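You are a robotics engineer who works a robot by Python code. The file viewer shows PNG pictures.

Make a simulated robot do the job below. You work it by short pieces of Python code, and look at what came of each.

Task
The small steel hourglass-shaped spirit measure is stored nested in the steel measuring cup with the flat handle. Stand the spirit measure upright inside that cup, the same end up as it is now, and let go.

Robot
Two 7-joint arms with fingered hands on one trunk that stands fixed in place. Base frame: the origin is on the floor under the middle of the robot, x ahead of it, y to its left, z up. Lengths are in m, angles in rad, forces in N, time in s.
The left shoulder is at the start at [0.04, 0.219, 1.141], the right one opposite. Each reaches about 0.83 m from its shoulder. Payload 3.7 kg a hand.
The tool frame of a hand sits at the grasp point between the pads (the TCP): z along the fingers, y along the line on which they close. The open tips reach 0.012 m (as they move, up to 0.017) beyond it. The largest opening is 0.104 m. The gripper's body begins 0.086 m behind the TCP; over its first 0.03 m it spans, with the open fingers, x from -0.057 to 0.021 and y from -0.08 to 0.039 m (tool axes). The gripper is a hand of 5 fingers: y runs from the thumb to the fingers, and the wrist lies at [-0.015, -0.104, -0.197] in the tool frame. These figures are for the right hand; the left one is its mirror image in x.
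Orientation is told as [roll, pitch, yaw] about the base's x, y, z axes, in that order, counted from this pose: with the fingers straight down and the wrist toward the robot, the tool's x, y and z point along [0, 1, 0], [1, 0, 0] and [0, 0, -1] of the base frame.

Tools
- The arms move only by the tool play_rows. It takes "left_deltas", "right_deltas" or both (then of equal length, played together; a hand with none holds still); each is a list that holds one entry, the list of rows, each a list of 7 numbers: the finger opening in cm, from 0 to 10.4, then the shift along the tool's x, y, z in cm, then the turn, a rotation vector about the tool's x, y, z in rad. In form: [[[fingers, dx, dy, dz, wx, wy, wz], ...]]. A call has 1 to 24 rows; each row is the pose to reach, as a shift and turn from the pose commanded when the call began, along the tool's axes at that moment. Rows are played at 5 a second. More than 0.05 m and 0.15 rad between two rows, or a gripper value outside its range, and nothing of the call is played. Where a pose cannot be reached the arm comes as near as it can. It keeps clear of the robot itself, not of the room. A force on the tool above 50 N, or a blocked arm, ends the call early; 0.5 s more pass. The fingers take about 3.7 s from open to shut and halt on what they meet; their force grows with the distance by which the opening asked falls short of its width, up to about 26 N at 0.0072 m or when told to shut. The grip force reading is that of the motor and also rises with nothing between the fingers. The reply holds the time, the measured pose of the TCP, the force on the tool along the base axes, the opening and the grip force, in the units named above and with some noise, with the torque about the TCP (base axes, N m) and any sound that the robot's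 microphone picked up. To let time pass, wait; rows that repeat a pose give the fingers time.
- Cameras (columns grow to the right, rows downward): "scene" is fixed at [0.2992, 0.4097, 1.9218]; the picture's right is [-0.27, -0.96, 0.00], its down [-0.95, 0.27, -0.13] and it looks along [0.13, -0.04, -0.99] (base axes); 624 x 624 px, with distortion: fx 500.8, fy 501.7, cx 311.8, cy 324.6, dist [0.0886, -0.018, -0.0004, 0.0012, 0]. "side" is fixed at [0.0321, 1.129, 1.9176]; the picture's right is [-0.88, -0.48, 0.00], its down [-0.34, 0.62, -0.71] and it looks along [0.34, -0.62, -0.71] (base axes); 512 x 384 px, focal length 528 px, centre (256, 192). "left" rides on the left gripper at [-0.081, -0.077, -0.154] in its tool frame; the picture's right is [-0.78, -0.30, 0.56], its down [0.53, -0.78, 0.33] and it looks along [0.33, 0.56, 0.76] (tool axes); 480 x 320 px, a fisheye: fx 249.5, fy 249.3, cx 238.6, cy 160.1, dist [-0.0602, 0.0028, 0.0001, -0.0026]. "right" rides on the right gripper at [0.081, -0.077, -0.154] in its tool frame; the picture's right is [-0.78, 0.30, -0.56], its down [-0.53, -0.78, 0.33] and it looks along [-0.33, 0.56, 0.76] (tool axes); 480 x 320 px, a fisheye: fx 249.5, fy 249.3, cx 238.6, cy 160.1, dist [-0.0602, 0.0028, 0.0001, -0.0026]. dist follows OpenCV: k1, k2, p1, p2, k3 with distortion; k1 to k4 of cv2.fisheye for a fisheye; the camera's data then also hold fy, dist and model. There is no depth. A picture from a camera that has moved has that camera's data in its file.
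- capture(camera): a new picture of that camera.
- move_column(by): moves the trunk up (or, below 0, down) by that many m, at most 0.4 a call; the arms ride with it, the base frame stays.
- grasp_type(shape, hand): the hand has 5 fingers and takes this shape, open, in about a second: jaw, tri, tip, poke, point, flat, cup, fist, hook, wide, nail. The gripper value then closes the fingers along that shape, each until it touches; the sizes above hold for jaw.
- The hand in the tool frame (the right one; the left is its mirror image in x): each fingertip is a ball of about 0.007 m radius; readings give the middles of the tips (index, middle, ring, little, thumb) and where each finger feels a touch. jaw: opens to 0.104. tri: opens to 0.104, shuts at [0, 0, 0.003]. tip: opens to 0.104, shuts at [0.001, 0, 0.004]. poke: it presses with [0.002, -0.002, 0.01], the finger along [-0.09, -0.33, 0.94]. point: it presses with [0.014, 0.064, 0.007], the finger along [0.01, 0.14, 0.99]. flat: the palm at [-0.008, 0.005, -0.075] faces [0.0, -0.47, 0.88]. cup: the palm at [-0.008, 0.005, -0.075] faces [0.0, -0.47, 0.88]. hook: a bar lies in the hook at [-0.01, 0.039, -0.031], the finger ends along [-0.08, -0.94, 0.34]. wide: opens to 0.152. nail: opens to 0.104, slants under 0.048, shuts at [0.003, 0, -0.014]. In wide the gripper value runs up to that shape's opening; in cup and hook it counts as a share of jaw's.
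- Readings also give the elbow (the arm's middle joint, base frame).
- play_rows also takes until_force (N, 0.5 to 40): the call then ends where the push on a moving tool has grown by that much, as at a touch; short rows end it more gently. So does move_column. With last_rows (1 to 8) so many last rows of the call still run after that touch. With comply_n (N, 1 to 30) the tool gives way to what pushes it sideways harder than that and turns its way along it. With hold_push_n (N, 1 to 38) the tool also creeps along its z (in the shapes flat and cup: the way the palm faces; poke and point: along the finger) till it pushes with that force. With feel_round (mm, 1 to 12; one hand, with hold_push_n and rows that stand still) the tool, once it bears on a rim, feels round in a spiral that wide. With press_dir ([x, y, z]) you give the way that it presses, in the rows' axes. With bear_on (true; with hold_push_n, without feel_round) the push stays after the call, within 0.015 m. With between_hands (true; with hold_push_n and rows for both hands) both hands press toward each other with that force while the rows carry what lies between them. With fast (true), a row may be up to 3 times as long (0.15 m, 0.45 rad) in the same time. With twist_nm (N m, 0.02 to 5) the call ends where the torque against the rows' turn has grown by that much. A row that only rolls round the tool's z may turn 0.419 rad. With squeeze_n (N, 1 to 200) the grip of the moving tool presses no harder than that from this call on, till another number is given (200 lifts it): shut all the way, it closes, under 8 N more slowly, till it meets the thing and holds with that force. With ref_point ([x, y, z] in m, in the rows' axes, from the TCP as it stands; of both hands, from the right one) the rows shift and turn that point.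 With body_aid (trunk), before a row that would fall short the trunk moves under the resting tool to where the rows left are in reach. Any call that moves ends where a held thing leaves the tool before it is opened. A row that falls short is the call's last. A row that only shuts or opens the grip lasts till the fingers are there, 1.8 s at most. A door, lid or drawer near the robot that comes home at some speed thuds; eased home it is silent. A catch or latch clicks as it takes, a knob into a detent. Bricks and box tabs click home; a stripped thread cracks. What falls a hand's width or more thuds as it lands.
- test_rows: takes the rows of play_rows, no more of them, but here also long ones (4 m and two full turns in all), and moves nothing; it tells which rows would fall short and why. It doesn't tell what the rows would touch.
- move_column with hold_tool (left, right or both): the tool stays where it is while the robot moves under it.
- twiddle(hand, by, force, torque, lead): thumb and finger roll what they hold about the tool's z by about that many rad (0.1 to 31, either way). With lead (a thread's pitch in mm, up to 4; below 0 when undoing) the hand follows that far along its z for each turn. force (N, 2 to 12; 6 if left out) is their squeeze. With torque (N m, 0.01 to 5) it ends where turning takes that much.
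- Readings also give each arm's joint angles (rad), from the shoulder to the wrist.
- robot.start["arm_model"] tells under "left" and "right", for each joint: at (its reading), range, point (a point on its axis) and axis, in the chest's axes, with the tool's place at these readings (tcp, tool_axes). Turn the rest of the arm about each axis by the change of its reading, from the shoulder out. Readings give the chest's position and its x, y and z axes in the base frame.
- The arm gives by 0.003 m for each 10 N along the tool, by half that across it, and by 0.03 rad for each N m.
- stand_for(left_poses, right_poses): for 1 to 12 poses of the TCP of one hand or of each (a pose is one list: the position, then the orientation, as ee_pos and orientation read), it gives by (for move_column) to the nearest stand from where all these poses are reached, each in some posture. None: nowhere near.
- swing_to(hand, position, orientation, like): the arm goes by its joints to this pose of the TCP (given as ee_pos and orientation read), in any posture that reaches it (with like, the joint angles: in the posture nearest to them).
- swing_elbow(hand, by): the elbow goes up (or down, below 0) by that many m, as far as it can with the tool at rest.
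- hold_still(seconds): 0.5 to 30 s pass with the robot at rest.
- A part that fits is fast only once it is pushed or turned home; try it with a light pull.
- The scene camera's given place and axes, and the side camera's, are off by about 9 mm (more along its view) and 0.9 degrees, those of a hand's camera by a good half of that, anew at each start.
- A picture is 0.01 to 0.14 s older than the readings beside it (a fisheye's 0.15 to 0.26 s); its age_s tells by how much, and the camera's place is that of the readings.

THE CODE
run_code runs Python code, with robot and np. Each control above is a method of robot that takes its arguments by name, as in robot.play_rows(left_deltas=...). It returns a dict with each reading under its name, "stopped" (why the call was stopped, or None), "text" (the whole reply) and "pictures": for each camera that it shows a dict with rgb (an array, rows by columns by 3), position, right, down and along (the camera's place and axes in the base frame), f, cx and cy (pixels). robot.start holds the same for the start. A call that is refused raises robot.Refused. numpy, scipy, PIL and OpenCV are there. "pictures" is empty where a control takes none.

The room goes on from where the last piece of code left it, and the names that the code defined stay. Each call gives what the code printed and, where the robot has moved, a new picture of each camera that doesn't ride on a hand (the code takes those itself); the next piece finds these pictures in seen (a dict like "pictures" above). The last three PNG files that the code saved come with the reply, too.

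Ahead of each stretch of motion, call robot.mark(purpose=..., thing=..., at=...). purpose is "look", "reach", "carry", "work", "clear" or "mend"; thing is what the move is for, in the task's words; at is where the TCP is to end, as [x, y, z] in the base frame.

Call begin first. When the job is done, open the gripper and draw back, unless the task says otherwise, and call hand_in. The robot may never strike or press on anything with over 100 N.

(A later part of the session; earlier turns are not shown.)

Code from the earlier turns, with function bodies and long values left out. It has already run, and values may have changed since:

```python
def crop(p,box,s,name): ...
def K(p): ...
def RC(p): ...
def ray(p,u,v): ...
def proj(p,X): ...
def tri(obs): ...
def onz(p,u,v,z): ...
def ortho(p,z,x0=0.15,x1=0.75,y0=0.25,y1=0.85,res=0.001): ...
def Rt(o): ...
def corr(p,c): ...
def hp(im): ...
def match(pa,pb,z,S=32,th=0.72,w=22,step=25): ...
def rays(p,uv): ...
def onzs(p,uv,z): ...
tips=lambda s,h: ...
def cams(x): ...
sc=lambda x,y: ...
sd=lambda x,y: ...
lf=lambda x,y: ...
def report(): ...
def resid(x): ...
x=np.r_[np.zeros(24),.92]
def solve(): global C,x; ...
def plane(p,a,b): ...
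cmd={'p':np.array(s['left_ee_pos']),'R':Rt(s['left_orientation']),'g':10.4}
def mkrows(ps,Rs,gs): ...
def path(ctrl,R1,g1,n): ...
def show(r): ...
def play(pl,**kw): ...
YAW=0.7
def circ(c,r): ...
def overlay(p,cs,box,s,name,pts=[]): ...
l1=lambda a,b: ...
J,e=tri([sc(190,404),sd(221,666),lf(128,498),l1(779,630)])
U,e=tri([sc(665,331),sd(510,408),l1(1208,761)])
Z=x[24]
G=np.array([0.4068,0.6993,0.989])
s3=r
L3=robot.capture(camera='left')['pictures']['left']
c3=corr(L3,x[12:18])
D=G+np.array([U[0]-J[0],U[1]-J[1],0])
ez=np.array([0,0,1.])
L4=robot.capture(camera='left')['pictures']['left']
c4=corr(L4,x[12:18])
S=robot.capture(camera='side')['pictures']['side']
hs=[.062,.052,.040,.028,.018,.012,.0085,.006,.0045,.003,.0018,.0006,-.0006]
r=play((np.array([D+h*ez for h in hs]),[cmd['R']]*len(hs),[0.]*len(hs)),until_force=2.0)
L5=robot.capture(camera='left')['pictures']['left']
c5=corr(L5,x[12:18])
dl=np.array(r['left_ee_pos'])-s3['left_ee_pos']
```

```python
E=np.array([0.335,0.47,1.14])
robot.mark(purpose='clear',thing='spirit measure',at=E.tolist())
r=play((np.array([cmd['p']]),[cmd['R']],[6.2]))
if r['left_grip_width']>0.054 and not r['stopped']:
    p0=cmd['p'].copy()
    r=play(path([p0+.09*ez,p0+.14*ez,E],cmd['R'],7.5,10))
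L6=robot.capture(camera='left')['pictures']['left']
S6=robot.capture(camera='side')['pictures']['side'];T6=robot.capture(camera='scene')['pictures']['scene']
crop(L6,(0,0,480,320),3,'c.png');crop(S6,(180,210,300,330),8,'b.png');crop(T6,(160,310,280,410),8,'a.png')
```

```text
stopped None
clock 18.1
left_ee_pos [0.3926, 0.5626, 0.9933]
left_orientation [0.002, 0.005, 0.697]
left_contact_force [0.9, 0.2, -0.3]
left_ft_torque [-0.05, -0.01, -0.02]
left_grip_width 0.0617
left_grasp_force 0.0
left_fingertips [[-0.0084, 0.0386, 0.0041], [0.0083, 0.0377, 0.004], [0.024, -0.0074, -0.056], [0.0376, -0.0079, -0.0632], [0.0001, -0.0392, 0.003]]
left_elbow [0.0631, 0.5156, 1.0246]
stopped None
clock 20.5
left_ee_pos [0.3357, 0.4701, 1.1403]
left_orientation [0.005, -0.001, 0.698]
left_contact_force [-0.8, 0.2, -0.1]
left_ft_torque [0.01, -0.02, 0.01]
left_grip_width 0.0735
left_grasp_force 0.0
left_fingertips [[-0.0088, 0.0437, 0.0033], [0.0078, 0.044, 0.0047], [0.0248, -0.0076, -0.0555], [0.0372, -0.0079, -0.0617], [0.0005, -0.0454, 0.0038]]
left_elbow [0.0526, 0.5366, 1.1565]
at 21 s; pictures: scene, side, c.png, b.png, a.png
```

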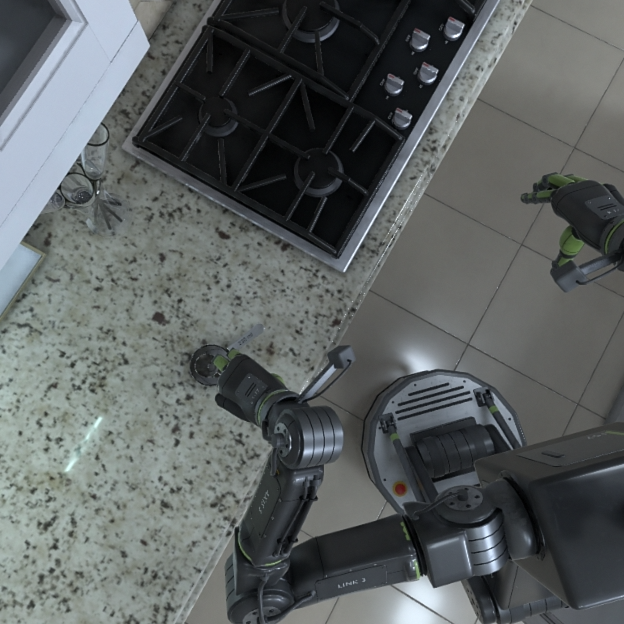

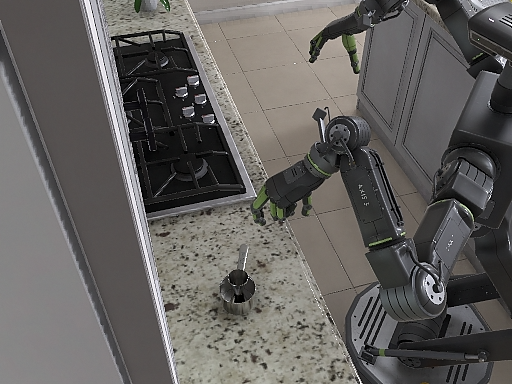

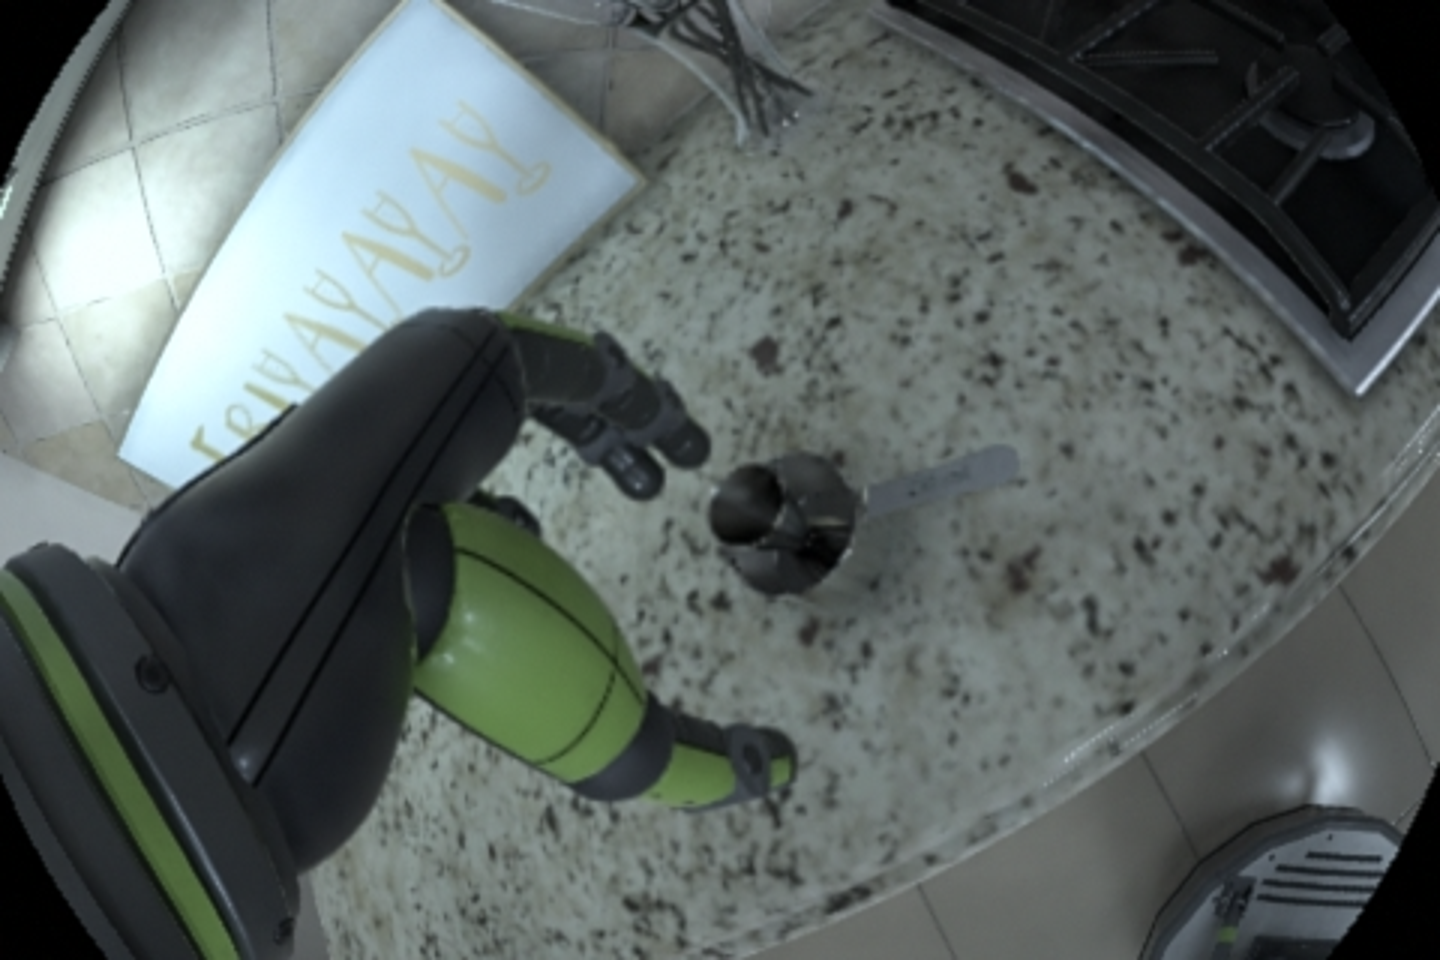

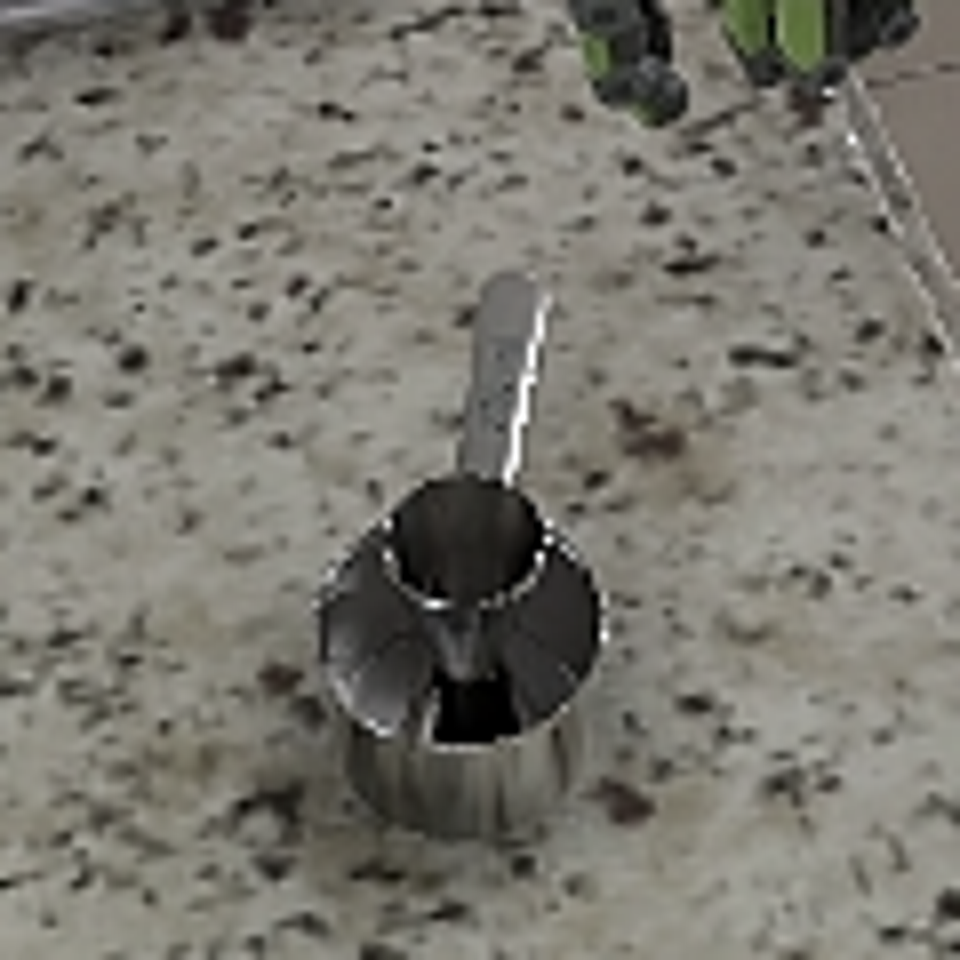

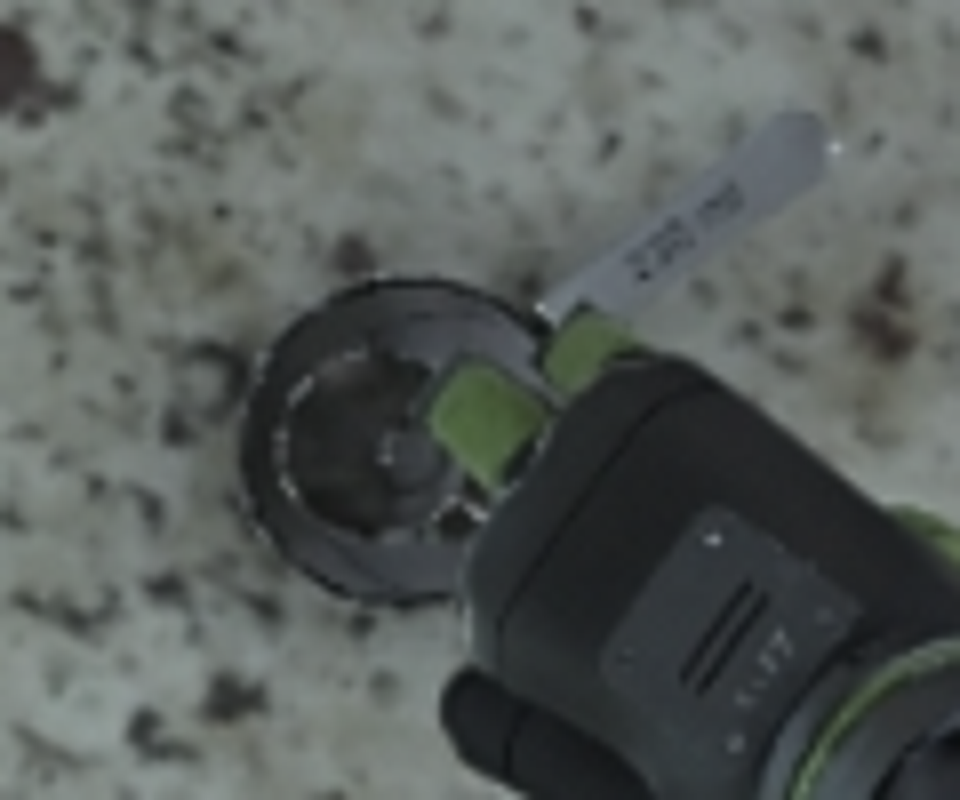

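Request:
hand_in()

```text
Handed in.
```

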